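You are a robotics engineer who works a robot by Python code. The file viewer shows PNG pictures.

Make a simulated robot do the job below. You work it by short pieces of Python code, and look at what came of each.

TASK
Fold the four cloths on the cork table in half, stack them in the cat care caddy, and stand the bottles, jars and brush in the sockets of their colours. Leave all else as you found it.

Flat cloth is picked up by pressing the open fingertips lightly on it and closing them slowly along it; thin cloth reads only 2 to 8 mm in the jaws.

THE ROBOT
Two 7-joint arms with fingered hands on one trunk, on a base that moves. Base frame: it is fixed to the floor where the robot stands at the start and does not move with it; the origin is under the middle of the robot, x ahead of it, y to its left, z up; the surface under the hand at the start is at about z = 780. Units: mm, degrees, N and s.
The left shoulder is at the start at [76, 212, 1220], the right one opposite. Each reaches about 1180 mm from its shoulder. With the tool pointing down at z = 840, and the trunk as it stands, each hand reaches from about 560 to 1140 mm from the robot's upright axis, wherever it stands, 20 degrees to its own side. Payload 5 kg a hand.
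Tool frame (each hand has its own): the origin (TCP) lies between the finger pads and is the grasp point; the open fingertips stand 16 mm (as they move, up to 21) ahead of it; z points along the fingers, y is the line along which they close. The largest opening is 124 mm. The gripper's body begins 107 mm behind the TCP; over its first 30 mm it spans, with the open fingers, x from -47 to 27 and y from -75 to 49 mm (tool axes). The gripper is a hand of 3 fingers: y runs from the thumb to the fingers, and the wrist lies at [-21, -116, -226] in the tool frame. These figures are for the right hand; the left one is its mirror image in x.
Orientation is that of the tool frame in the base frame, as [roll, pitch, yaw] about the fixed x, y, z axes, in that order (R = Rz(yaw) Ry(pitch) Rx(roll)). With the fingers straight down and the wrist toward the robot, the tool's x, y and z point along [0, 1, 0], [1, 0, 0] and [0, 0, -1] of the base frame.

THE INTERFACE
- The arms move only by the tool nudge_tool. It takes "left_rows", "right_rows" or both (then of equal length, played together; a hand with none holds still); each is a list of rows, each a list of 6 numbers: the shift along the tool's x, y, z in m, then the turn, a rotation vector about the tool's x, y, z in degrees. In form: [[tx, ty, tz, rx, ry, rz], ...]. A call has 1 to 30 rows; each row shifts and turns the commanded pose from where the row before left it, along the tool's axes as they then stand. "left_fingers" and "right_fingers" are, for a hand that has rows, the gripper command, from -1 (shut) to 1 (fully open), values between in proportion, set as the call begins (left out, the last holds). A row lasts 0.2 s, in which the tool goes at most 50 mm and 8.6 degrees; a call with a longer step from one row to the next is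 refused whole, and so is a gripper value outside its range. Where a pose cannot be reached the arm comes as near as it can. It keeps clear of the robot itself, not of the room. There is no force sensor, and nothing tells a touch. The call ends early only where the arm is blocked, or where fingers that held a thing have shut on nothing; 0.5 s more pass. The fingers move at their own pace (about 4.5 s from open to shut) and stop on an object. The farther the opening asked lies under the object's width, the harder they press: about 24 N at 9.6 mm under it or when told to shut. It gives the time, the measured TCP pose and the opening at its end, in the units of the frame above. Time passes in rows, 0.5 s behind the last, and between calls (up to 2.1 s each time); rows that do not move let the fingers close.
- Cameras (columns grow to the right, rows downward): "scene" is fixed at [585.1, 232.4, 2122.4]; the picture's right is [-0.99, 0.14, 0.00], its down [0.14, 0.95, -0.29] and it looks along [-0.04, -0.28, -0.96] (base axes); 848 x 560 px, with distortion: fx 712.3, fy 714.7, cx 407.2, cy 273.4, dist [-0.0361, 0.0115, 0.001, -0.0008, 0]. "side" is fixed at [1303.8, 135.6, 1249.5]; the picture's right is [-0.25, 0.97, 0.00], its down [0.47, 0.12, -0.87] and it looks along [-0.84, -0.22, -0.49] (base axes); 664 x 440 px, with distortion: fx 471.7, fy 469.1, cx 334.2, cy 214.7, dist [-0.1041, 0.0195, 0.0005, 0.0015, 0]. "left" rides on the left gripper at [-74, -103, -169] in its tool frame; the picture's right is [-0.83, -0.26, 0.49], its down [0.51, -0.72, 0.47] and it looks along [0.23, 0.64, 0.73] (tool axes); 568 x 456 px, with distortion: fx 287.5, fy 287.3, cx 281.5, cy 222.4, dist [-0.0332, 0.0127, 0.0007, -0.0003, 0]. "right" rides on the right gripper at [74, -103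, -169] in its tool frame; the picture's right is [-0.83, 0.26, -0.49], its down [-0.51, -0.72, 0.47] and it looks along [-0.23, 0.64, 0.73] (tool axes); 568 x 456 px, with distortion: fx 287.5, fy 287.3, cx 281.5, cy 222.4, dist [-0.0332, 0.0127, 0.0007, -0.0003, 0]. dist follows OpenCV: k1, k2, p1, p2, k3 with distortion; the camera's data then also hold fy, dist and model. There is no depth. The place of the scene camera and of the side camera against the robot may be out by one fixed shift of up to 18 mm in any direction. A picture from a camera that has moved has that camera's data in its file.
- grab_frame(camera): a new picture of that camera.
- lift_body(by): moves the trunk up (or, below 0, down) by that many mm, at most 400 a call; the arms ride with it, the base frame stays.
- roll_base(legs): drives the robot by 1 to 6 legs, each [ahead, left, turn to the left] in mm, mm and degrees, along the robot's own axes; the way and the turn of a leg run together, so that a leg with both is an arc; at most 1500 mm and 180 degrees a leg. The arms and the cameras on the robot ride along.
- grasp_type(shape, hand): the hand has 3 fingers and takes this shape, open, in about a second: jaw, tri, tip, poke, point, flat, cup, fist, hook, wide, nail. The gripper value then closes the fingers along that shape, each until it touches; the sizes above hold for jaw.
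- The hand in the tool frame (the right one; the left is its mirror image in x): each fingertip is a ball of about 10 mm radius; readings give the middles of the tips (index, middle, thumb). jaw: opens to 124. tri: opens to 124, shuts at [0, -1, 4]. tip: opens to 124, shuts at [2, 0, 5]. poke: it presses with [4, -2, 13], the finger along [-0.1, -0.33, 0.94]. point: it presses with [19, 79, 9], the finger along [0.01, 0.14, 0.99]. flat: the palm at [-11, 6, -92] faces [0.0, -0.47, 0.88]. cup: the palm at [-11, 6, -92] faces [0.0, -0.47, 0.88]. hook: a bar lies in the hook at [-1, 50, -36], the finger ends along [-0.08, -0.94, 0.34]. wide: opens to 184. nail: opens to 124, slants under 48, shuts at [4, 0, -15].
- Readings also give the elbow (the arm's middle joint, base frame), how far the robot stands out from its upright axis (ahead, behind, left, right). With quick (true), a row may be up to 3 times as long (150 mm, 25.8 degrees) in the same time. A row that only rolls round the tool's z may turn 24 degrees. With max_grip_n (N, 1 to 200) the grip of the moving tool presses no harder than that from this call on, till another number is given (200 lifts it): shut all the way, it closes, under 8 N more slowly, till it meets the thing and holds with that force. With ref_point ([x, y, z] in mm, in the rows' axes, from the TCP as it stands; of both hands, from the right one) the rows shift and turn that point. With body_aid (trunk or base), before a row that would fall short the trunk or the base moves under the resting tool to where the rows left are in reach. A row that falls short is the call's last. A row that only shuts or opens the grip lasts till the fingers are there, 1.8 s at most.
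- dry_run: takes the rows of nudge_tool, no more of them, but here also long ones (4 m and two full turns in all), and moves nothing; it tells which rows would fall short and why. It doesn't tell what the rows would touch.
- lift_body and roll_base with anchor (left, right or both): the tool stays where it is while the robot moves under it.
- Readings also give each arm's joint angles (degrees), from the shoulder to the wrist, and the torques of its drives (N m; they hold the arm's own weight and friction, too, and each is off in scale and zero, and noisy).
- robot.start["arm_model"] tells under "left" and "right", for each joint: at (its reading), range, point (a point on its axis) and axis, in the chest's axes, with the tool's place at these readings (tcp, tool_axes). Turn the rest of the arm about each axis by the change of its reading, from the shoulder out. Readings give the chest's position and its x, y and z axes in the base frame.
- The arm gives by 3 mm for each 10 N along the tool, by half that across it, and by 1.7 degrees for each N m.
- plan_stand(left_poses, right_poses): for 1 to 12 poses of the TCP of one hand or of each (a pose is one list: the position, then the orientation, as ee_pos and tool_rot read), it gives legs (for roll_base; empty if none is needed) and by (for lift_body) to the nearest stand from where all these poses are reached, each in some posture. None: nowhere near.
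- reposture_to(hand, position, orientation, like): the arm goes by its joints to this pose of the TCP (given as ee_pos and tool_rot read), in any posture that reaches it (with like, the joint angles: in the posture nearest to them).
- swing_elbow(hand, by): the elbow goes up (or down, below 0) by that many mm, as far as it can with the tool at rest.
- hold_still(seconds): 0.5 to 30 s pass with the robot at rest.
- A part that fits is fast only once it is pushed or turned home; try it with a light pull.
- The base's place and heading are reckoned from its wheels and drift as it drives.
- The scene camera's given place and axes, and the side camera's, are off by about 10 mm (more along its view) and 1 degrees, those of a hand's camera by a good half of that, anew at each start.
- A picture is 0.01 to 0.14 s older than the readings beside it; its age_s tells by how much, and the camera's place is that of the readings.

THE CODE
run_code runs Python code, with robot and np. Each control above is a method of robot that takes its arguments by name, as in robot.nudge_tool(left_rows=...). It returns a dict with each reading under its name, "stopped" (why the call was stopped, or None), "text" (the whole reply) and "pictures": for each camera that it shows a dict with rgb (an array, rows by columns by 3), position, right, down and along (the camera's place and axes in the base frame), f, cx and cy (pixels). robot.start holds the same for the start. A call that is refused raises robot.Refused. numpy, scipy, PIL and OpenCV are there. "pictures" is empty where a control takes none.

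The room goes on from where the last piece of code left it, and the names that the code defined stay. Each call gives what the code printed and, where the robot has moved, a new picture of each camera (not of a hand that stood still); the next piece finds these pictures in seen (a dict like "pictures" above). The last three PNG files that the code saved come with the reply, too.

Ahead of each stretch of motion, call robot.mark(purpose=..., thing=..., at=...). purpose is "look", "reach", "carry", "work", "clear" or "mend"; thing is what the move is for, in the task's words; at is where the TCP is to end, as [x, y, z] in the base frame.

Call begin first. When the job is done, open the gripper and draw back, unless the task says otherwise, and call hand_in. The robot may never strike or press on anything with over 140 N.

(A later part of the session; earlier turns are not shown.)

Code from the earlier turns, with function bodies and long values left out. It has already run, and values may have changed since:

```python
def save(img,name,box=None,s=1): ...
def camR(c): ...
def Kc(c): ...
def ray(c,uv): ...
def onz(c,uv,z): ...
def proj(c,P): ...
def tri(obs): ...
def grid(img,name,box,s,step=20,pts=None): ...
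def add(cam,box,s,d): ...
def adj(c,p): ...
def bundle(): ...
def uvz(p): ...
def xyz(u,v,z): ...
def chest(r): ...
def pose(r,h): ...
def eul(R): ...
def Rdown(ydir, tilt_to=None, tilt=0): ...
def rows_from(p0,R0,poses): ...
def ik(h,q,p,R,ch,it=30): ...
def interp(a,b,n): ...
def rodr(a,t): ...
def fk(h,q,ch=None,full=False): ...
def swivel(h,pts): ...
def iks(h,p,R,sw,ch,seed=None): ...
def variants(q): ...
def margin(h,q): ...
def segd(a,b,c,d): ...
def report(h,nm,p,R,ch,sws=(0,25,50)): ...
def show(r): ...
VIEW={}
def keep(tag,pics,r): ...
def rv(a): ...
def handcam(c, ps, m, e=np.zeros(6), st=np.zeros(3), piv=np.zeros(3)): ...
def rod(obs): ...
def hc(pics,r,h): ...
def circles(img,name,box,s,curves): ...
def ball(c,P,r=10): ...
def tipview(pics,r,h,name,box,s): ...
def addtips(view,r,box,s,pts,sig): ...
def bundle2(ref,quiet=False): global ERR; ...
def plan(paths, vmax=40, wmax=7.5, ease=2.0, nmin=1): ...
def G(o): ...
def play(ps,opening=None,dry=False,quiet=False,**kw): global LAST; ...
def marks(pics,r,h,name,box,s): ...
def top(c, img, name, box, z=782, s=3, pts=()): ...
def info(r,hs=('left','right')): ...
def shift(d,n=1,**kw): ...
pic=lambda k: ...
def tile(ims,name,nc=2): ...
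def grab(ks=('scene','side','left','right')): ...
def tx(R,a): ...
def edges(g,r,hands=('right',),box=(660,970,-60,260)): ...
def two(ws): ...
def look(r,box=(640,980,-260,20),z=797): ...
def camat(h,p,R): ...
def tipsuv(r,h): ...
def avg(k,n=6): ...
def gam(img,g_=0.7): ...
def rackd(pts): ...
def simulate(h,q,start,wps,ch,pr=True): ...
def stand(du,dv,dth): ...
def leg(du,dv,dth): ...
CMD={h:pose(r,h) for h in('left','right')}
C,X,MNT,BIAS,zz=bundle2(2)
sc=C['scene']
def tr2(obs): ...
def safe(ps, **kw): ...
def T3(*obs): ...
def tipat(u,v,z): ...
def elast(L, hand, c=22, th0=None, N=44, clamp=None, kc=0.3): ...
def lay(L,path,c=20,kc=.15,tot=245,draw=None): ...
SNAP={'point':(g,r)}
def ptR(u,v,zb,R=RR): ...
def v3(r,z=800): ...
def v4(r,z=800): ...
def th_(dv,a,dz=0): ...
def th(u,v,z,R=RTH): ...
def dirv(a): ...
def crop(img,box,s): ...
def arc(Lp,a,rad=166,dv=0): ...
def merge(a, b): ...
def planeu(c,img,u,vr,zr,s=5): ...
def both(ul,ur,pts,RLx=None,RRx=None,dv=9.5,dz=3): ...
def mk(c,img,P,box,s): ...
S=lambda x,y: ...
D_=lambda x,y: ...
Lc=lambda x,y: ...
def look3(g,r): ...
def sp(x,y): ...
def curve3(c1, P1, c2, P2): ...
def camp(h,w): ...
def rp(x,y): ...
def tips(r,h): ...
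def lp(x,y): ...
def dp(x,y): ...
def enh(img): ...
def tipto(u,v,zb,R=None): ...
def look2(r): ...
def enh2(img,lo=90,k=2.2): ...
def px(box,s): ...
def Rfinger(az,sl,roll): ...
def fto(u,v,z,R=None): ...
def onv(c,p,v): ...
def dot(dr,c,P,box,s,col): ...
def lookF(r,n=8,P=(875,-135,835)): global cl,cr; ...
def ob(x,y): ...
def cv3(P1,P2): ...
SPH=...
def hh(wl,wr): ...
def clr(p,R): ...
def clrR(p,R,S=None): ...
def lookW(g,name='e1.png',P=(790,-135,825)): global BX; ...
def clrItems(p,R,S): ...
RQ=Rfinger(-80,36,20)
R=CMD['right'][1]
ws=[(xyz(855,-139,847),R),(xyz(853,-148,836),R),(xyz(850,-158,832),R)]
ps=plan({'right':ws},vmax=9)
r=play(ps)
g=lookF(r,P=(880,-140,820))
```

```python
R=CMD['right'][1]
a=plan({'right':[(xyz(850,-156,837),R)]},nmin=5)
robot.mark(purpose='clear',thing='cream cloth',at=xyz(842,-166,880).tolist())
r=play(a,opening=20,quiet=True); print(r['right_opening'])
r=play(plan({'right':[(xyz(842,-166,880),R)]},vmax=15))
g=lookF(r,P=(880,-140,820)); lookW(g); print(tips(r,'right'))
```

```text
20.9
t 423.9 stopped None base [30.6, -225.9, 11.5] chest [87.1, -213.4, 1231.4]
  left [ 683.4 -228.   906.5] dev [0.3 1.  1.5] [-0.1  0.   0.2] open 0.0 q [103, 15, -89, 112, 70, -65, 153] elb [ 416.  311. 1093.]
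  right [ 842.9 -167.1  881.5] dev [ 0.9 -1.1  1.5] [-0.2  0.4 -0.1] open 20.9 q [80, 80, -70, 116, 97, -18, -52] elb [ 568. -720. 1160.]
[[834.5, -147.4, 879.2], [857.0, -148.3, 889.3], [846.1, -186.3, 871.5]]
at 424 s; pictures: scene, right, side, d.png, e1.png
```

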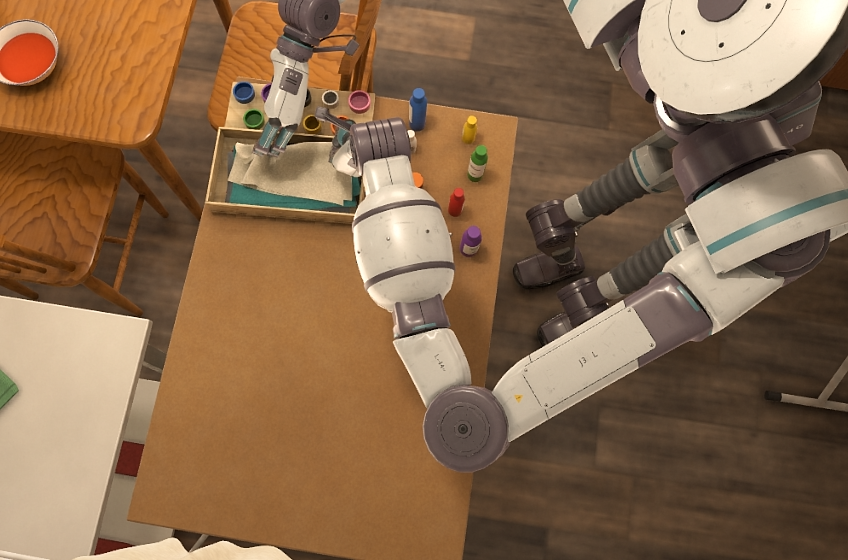

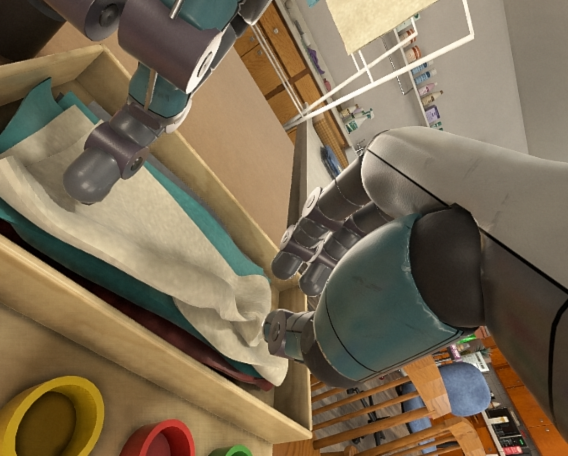

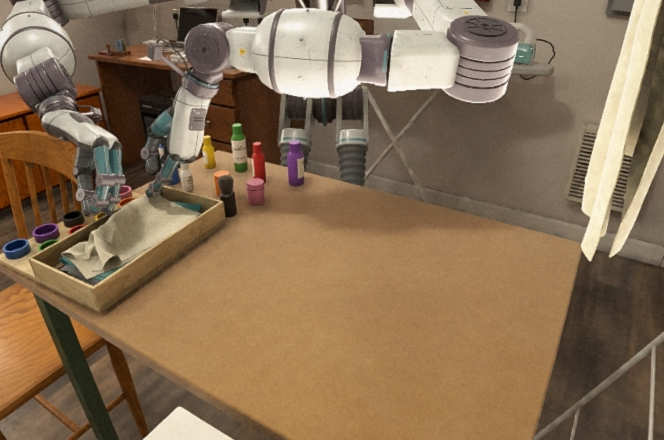

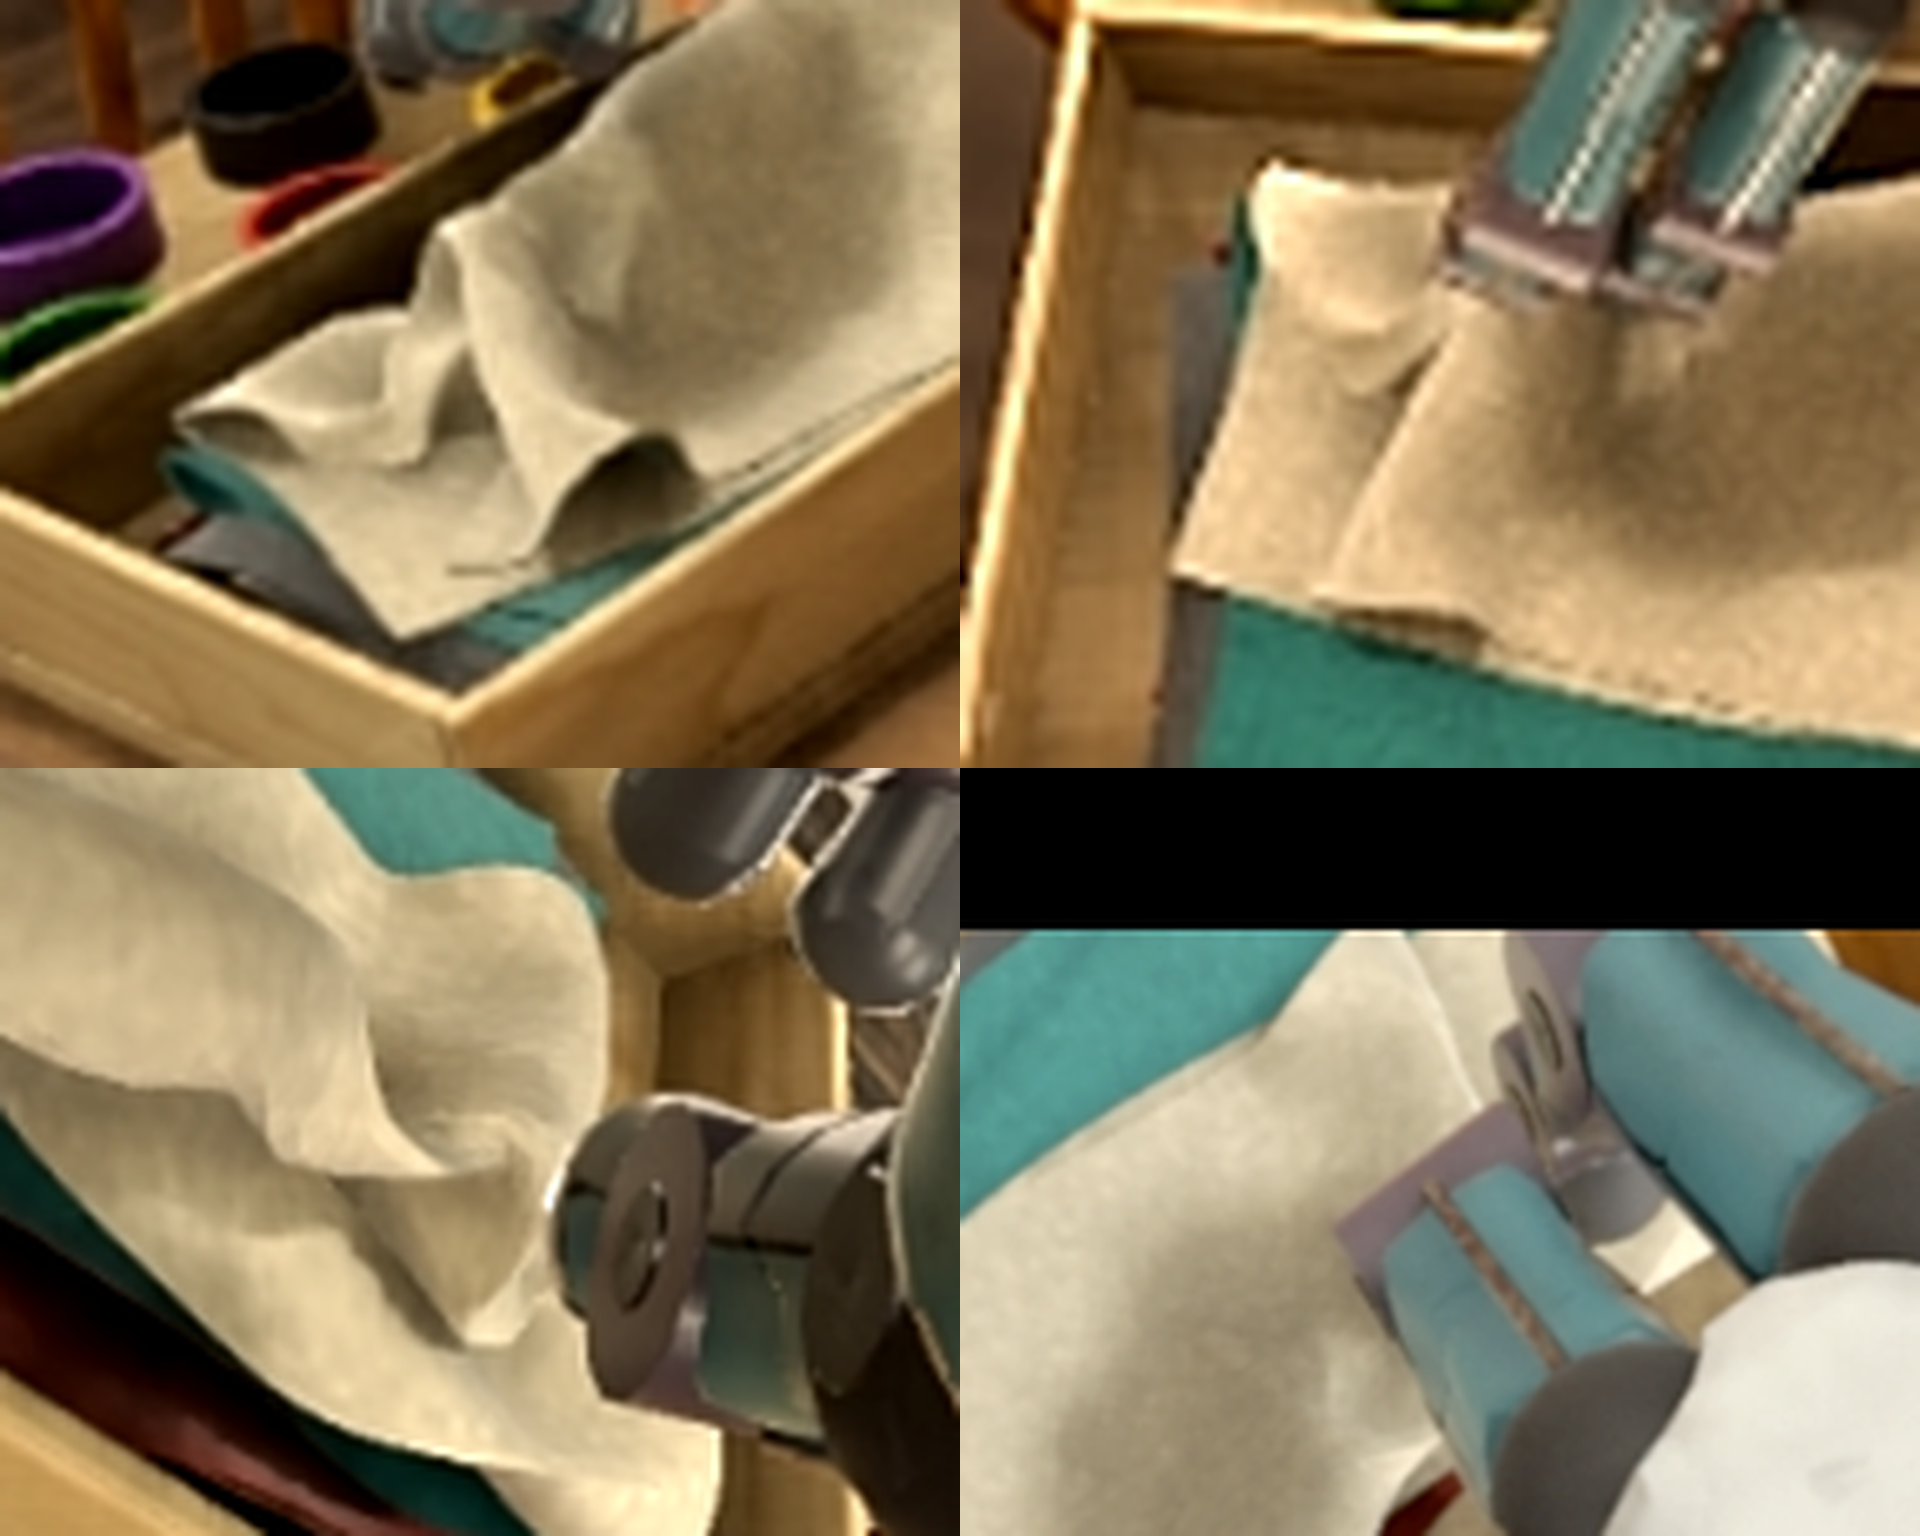

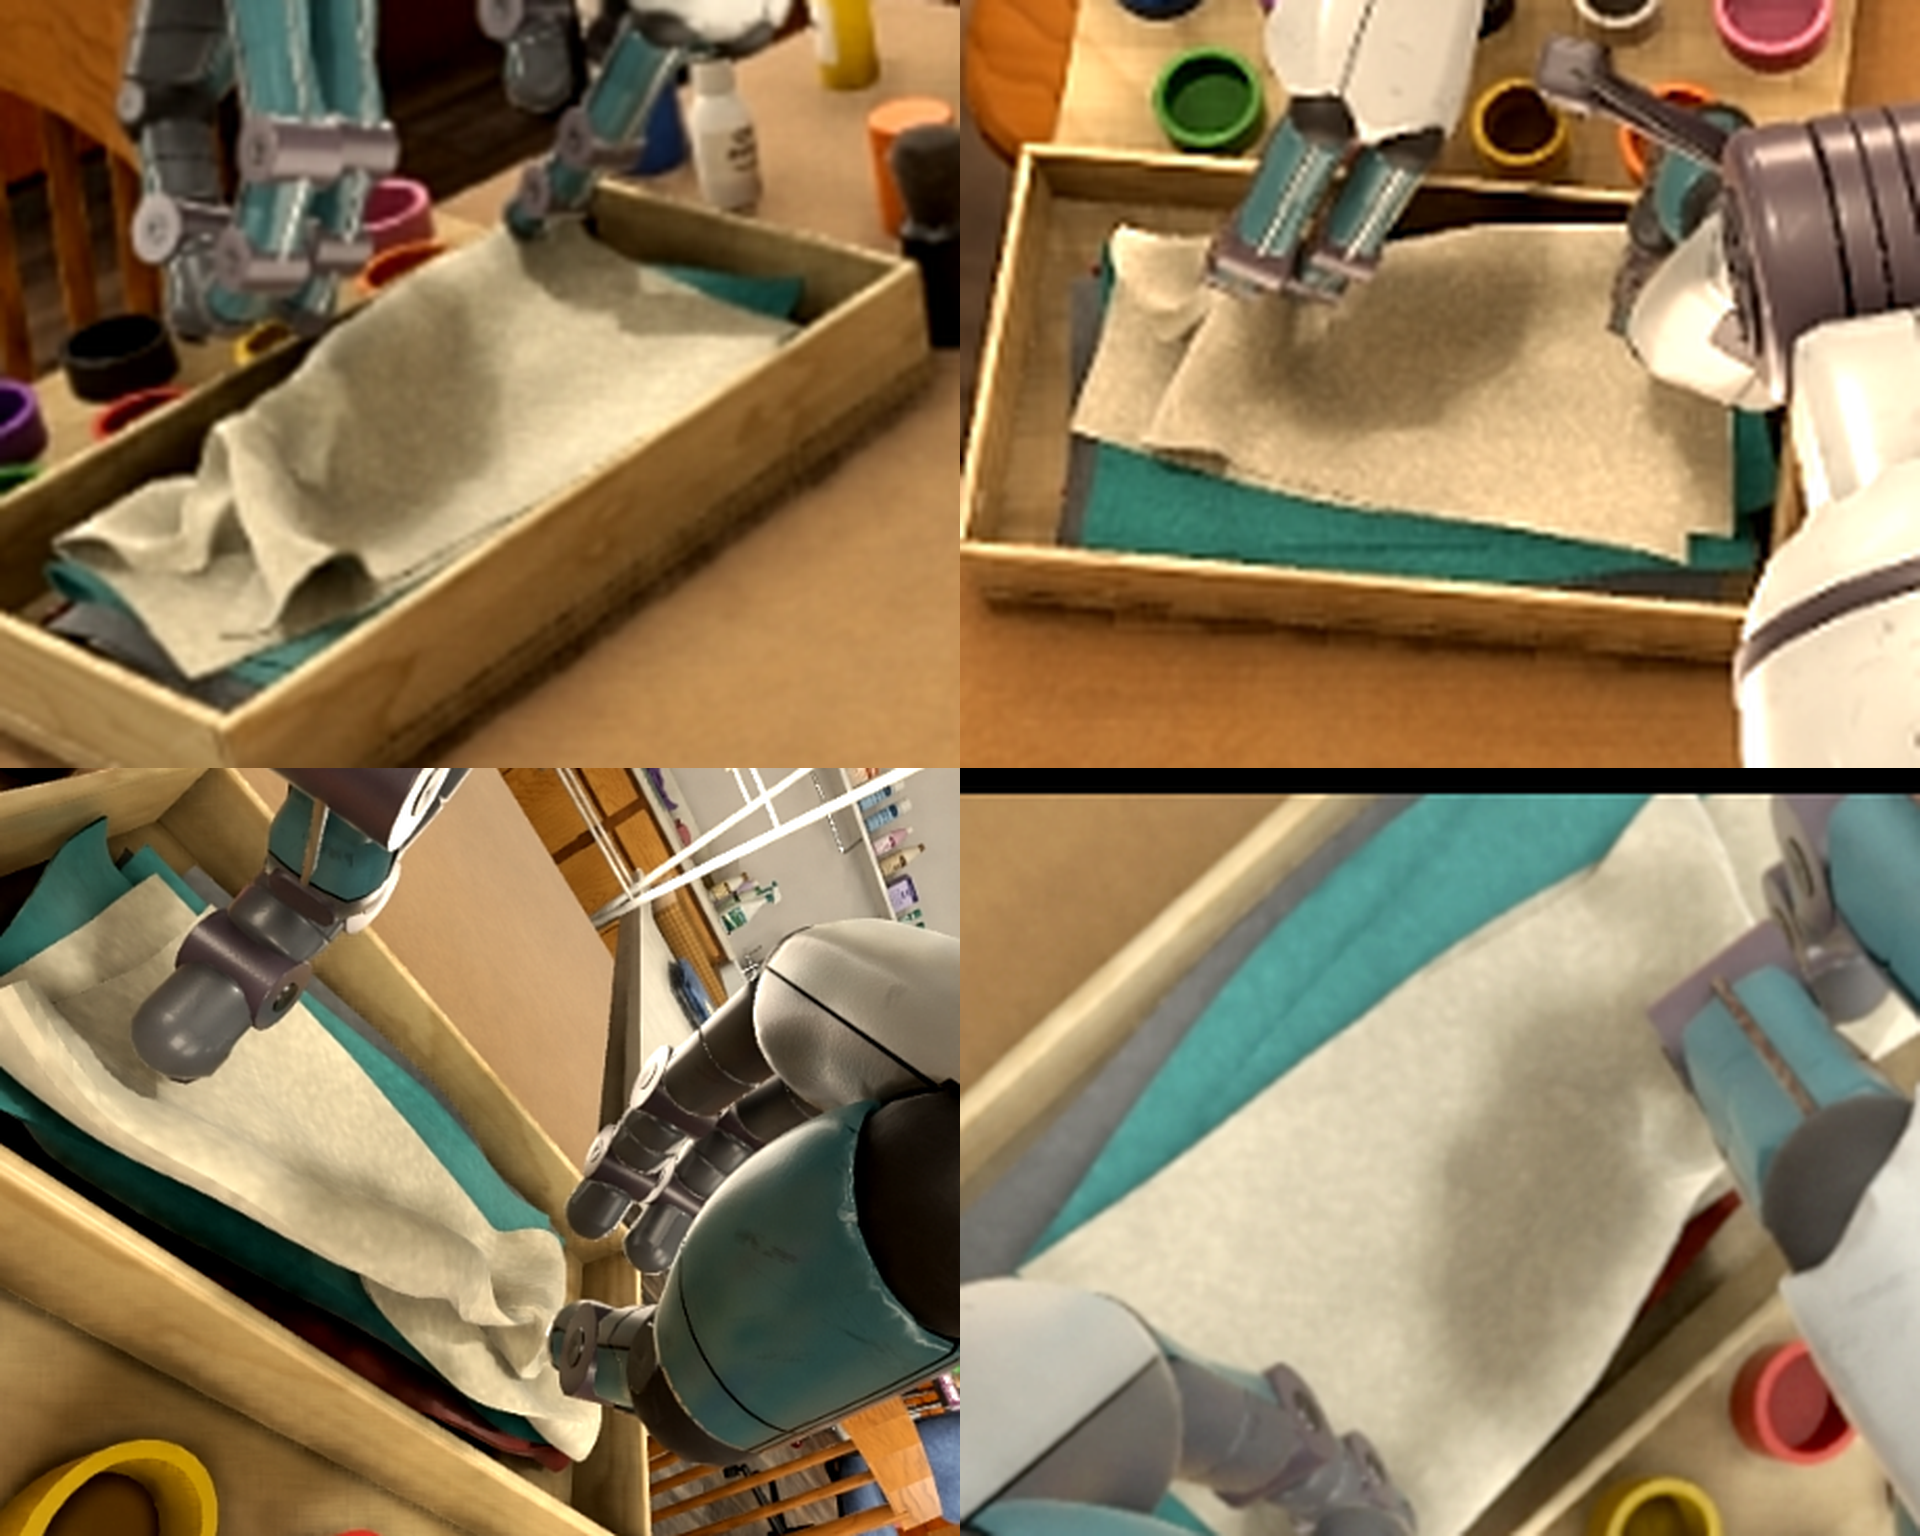

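```python
g=lookF(r,n=12,P=(880,-140,820))
print('corner top',T3(ob(449,572),ob(1312,598)))
print('corner bot',T3(ob(401,637),ob(1174,570)))
print('arch');cv3([(520,562),(545,545),(570,495),(605,455),(640,432),(670,438),(695,470),(712,495)],[(1312,598),(1350,598),(1400,603),(1450,612),(1478,628),(1490,660),(1560,680)])
print('arch r');cv3([(570,495),(605,455),(640,432),(670,438),(695,470)],[(380,872),(440,874),(510,866),(560,880),(595,930),(607,1000)])
print('hood',T3(ob(445,226),ob(478,1343)))
print('hem');cv3([(300,455),(360,462),(415,465),(435,410),(465,350)],[(1270,330),(1300,345),(1340,375),(1380,395),(1410,375),(1445,340)])
print('crease',T3(ob(176,413),ob(1275,165),ob(712,1530)))
```

```text
corner top (array([ 905.9, -109.1,  804.7]), [7.2, 7.2])
corner bot (array([ 926.4, -104.4,  806.7]), [0.7, 0.7])
arch
(array([ 900.6, -103.6,  807.3]), [1.6, 1.6])
(array([ 898. , -100.9,  811. ]), [0.0, 0.0])
(array([892.1, -98. , 819.7]), [0.0, 0.0])
(array([883.9, -97.1, 824.1]), [0.0, 0.0])
(array([876.1, -97.2, 824.5]), [0.0, 0.0])
(array([869.7, -99. , 818.8]), [0.0, 0.0])
(array([866.5, -99.2, 809.6]), [0.0, 0.0])
(array([865.6, -97.4, 804. ]), [0.0, 0.0])
arch r
(array([894.1, -94.2, 822.4]), [0.0, 0.0])
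(array([885. , -94.9, 825.5]), [0.0, 0.0])
(array([877.1, -95.2, 825.9]), [0.0, 0.0])
(array([871.5, -95.5, 821.2]), [0.0, 0.0])
(array([868.5, -95.4, 812.2]), [0.0, 0.0])
hood (array([ 862.7, -177.7,  836.2]), [2.6, 2.6])
hem
(array([ 914.5, -146.9,  823.5]), [0.5, 0.5])
(array([ 905.7, -144.7,  817.7]), [0.0, 0.0])
(array([ 896.8, -142.6,  812.5]), [0.0, 0.0])
(array([ 892.5, -137.3,  824.5]), [0.0, 0.0])
(array([ 886.9, -131.3,  836.9]), [0.4, 0.4])
crease (array([ 920.4, -173.4,  830.1]), [3.1, 3.2, 2.8])
at 424 s; pictures: d.png
```

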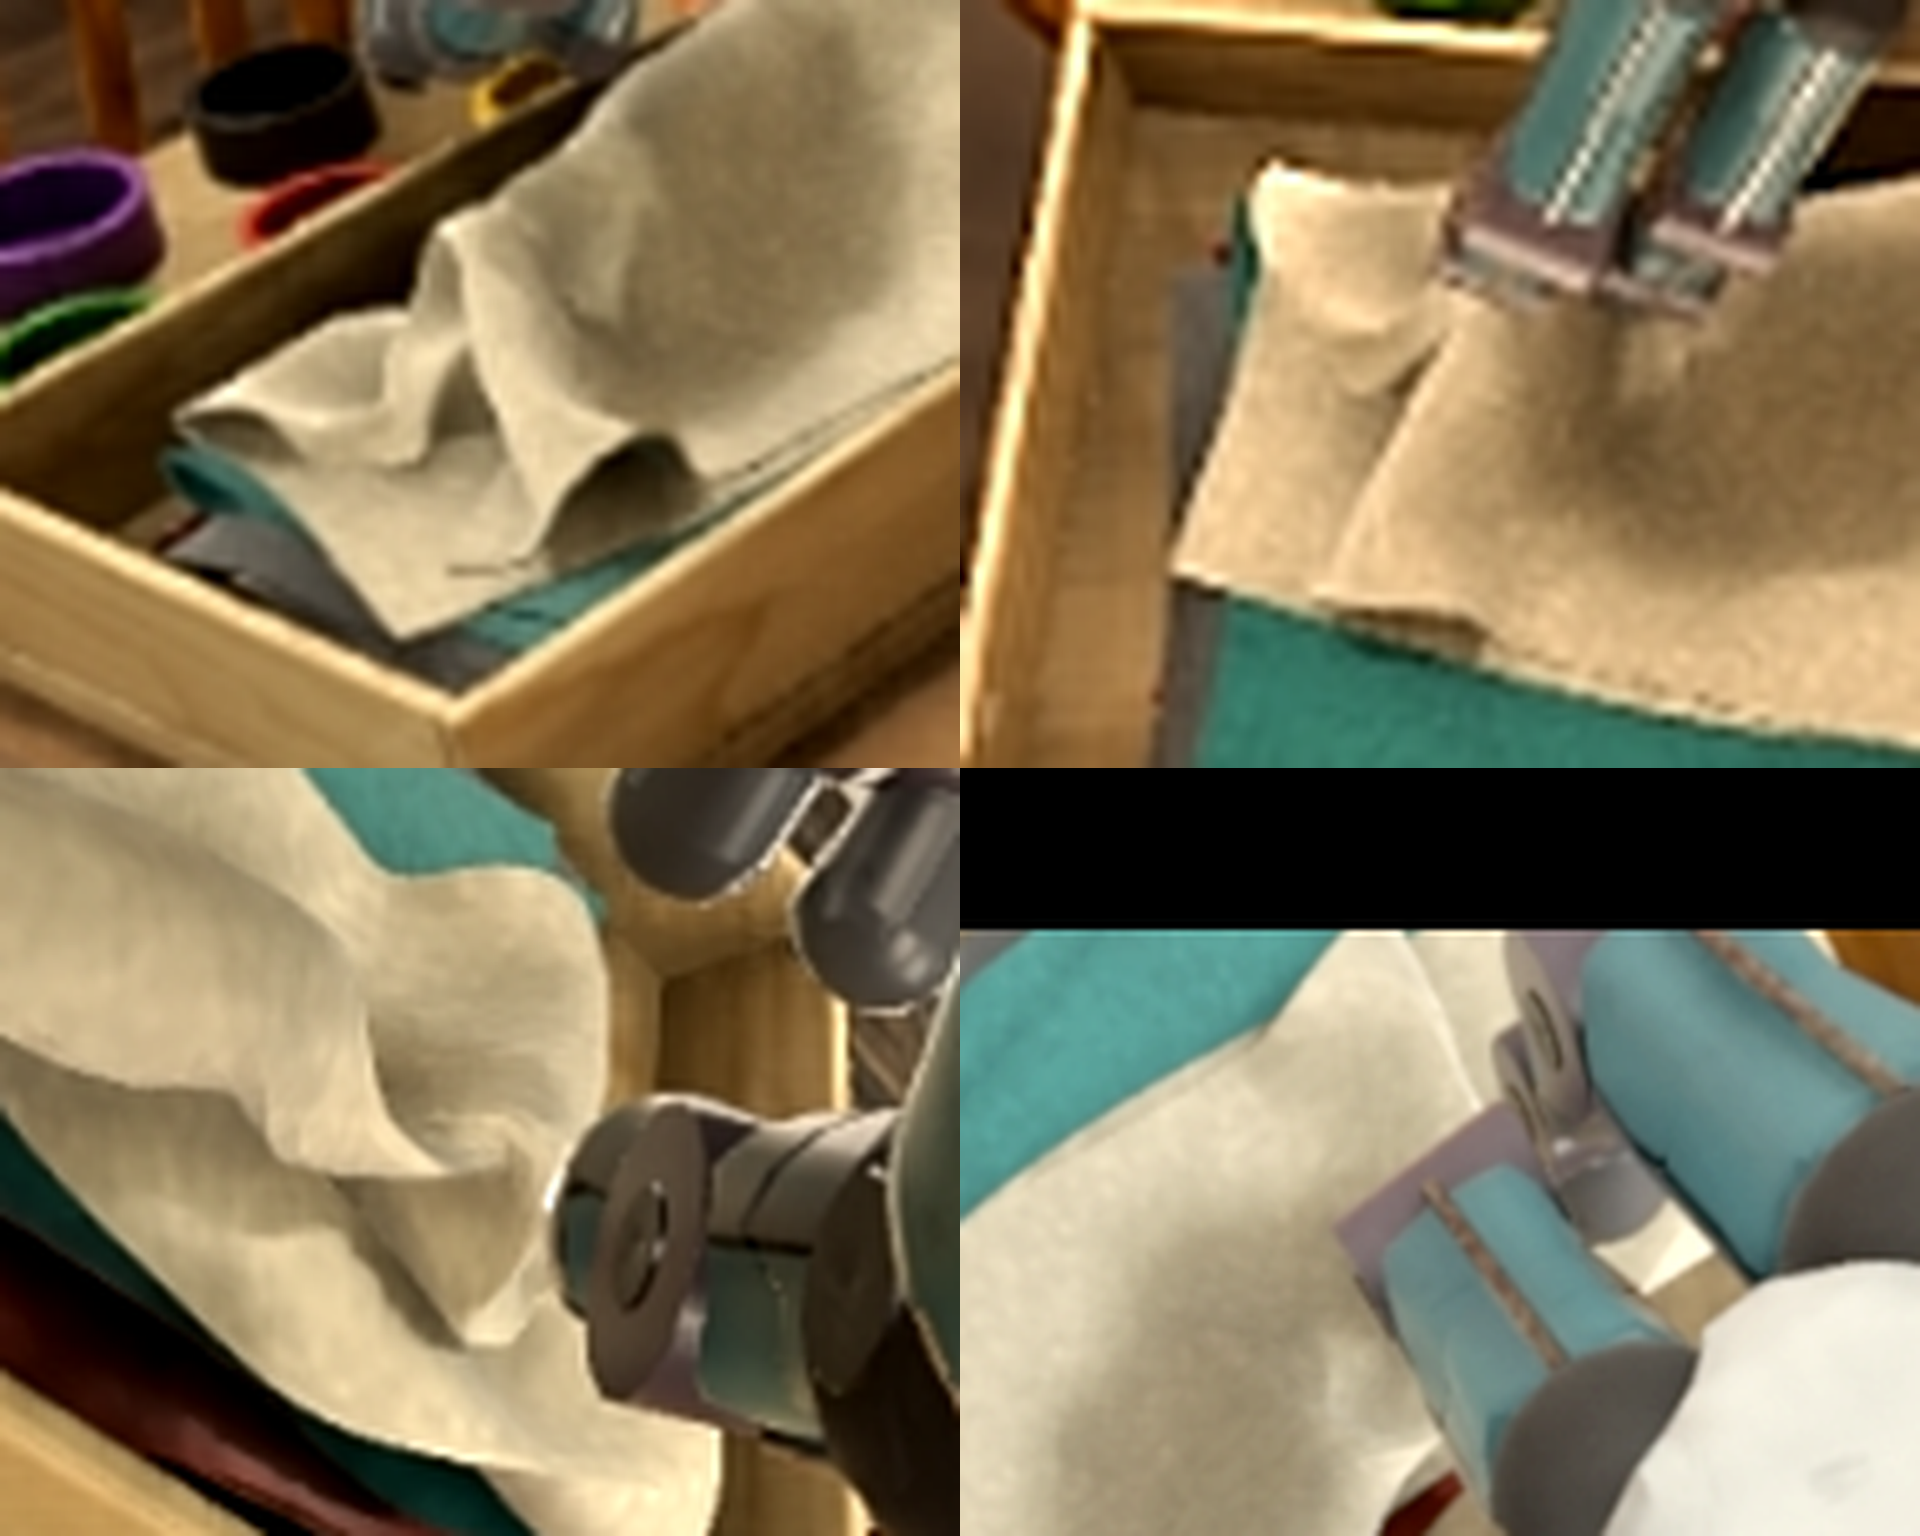

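```python
SNAP['cream_done']=(g,r)
print(list(SNAP.keys()))
print(MNT,BIAS)
print({k:(v if k!='rgb' else None) for k,v in sc.items()})
print(X.keys() if hasattr(X,'keys') else X)
```

```text
['point', 'red', 'slip', 'slip2', 'tuck0', 'tuck1', 'sock_r', 'cream_done']
{'left': array([ 3.6,  3.1,  2. ,  0.2, -0.6,  0.3]), 'right': array([-2.1, 19.4, 15.4,  0.5, -0.1,  0.3])} {'left': array([-0.9,  1.3,  1. ]), 'right': array([ 0.4, -1.5, -0.8])}
{'position': array([ 605.6,  236. , 2098.8]), 'right': array([-1. ,  0.1,  0. ]), 'down': array([ 0.1,  1. , -0.3]), 'along': array([-0.1, -0.3, -1. ]), 'f': 712.3, 'cx': 407.2, 'cy': 273.4, 'fy': 714.7, 'dist': array([-0.,  0.,  0., -0.,  0.]), 'model': 'radial', 'age_s': 0.041, 'rgb': None}
dict_keys(['K_creamFL', 'K_creamFR', 'K_creamNL', 'K_creamNR', 'K_grayFL', 'K_grayFR', 'K_grayNL', 'K_grayNR', 'K_redFL', 'K_redFR', 'K_redNL', 'K_redNR', 'K_tealFL', 'K_tealFR', 'K_tealNL', 'K_tealNR', 'T_FL', 'T_NR', 'c_black', 'c_blue', 'c_green', 'c_orange', 'c_pink', 'c_purple', 'c_red', 'c_white', 'c_yellow', 'plNR', 'rimFL', 'rimFR', 'rimNL', 'rimNR', 's_black', 's_blue', 's_green', 's_orange', 's_pink', 's_purple', 's_red', 's_white', 's_yellow'])
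at 424 s; pictures: none, as the robot has not moved
```

```python
print(list(C.keys())); print({k:(v['hand'],v['stand'],uvz(v['cam']['position']).round(0).tolist(),'rgb' in v['cam']) for k,v in VIEW.items()})
for k,v in SNAP.items():
    try: print(k,list(v[0].keys()),v[1]['t'])
    except Exception as e: print(k,type(v),len(v))
COL=['pink','orange','white','yellow','black','red','purple','green','blue']
print({c:uvz(X['c_'+c]).round(1).tolist() for c in COL})
gg=SNAP['cream_done'][0]
a=crop(enh2(gg['side']['rgb'],10,1.2),(150,115,320,225),11); a.save('e1.png')
g0=SNAP['sock_r'][0]
a=crop(enh2(g0['scene']['rgb'],10,1.2),(350,75,510,270),8); a.save('e2.png')
a=crop(enh2(g0['side']['rgb'],10,1.2),(150,115,320,225),11); a.save('e3.png')
```

```text
['scene', 'side', 'left', 'right', 'left1', 'right1', 'left2', 'right2', 'left3', 'right3']
{'left': ('left', 0, [633.0, 51.0, 1168.0], True), 'right': ('right', 0, [451.0, -278.0, 1207.0], True), 'left1': ('left', 1, [709.0, 88.0, 1168.0], True), 'right1': ('right', 1, [766.0, -253.0, 1169.0], True), 'left2': ('left', 1, [640.0, 214.0, 1003.0], True), 'right2': ('right', 1, [823.0, 2.0, 1004.0], True), 'left3': ('left', 2, [740.0, 176.0, 1282.0], True), 'right3': ('right', 2, [856.0, -109.0, 1188.0], True)}
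point ['scene', 'side', 'right'] 150.3
red ['scene', 'side', 'left', 'right'] 247.3
slip ['scene', 'side', 'left', 'right'] 333.8
slip2 ['scene', 'side', 'left', 'right'] 335.8
tuck0 ['scene', 'side', 'left', 'right'] 367.4
tuck1 ['scene', 'side', 'left', 'right'] 370.4
sock_r ['scene', 'side', 'left', 'right'] 382.0
cream_done ['scene', 'side', 'left', 'right'] 423.9
{'pink': [555.3, -70.7, 828.6], 'orange': [563.3, -155.6, 830.0], 'white': [586.6, -241.7, 850.8], 'yellow': [472.4, -286.8, 859.2], 'black': [624.0, -84.3, 862.8], 'red': [477.6, -125.7, 875.6], 'purple': [439.9, -51.6, 881.1], 'green': [448.4, -207.2, 896.1], 'blue': [581.1, -299.8, 905.1]}
at 424 s; pictures: e1.png, e2.png, e3.png
```

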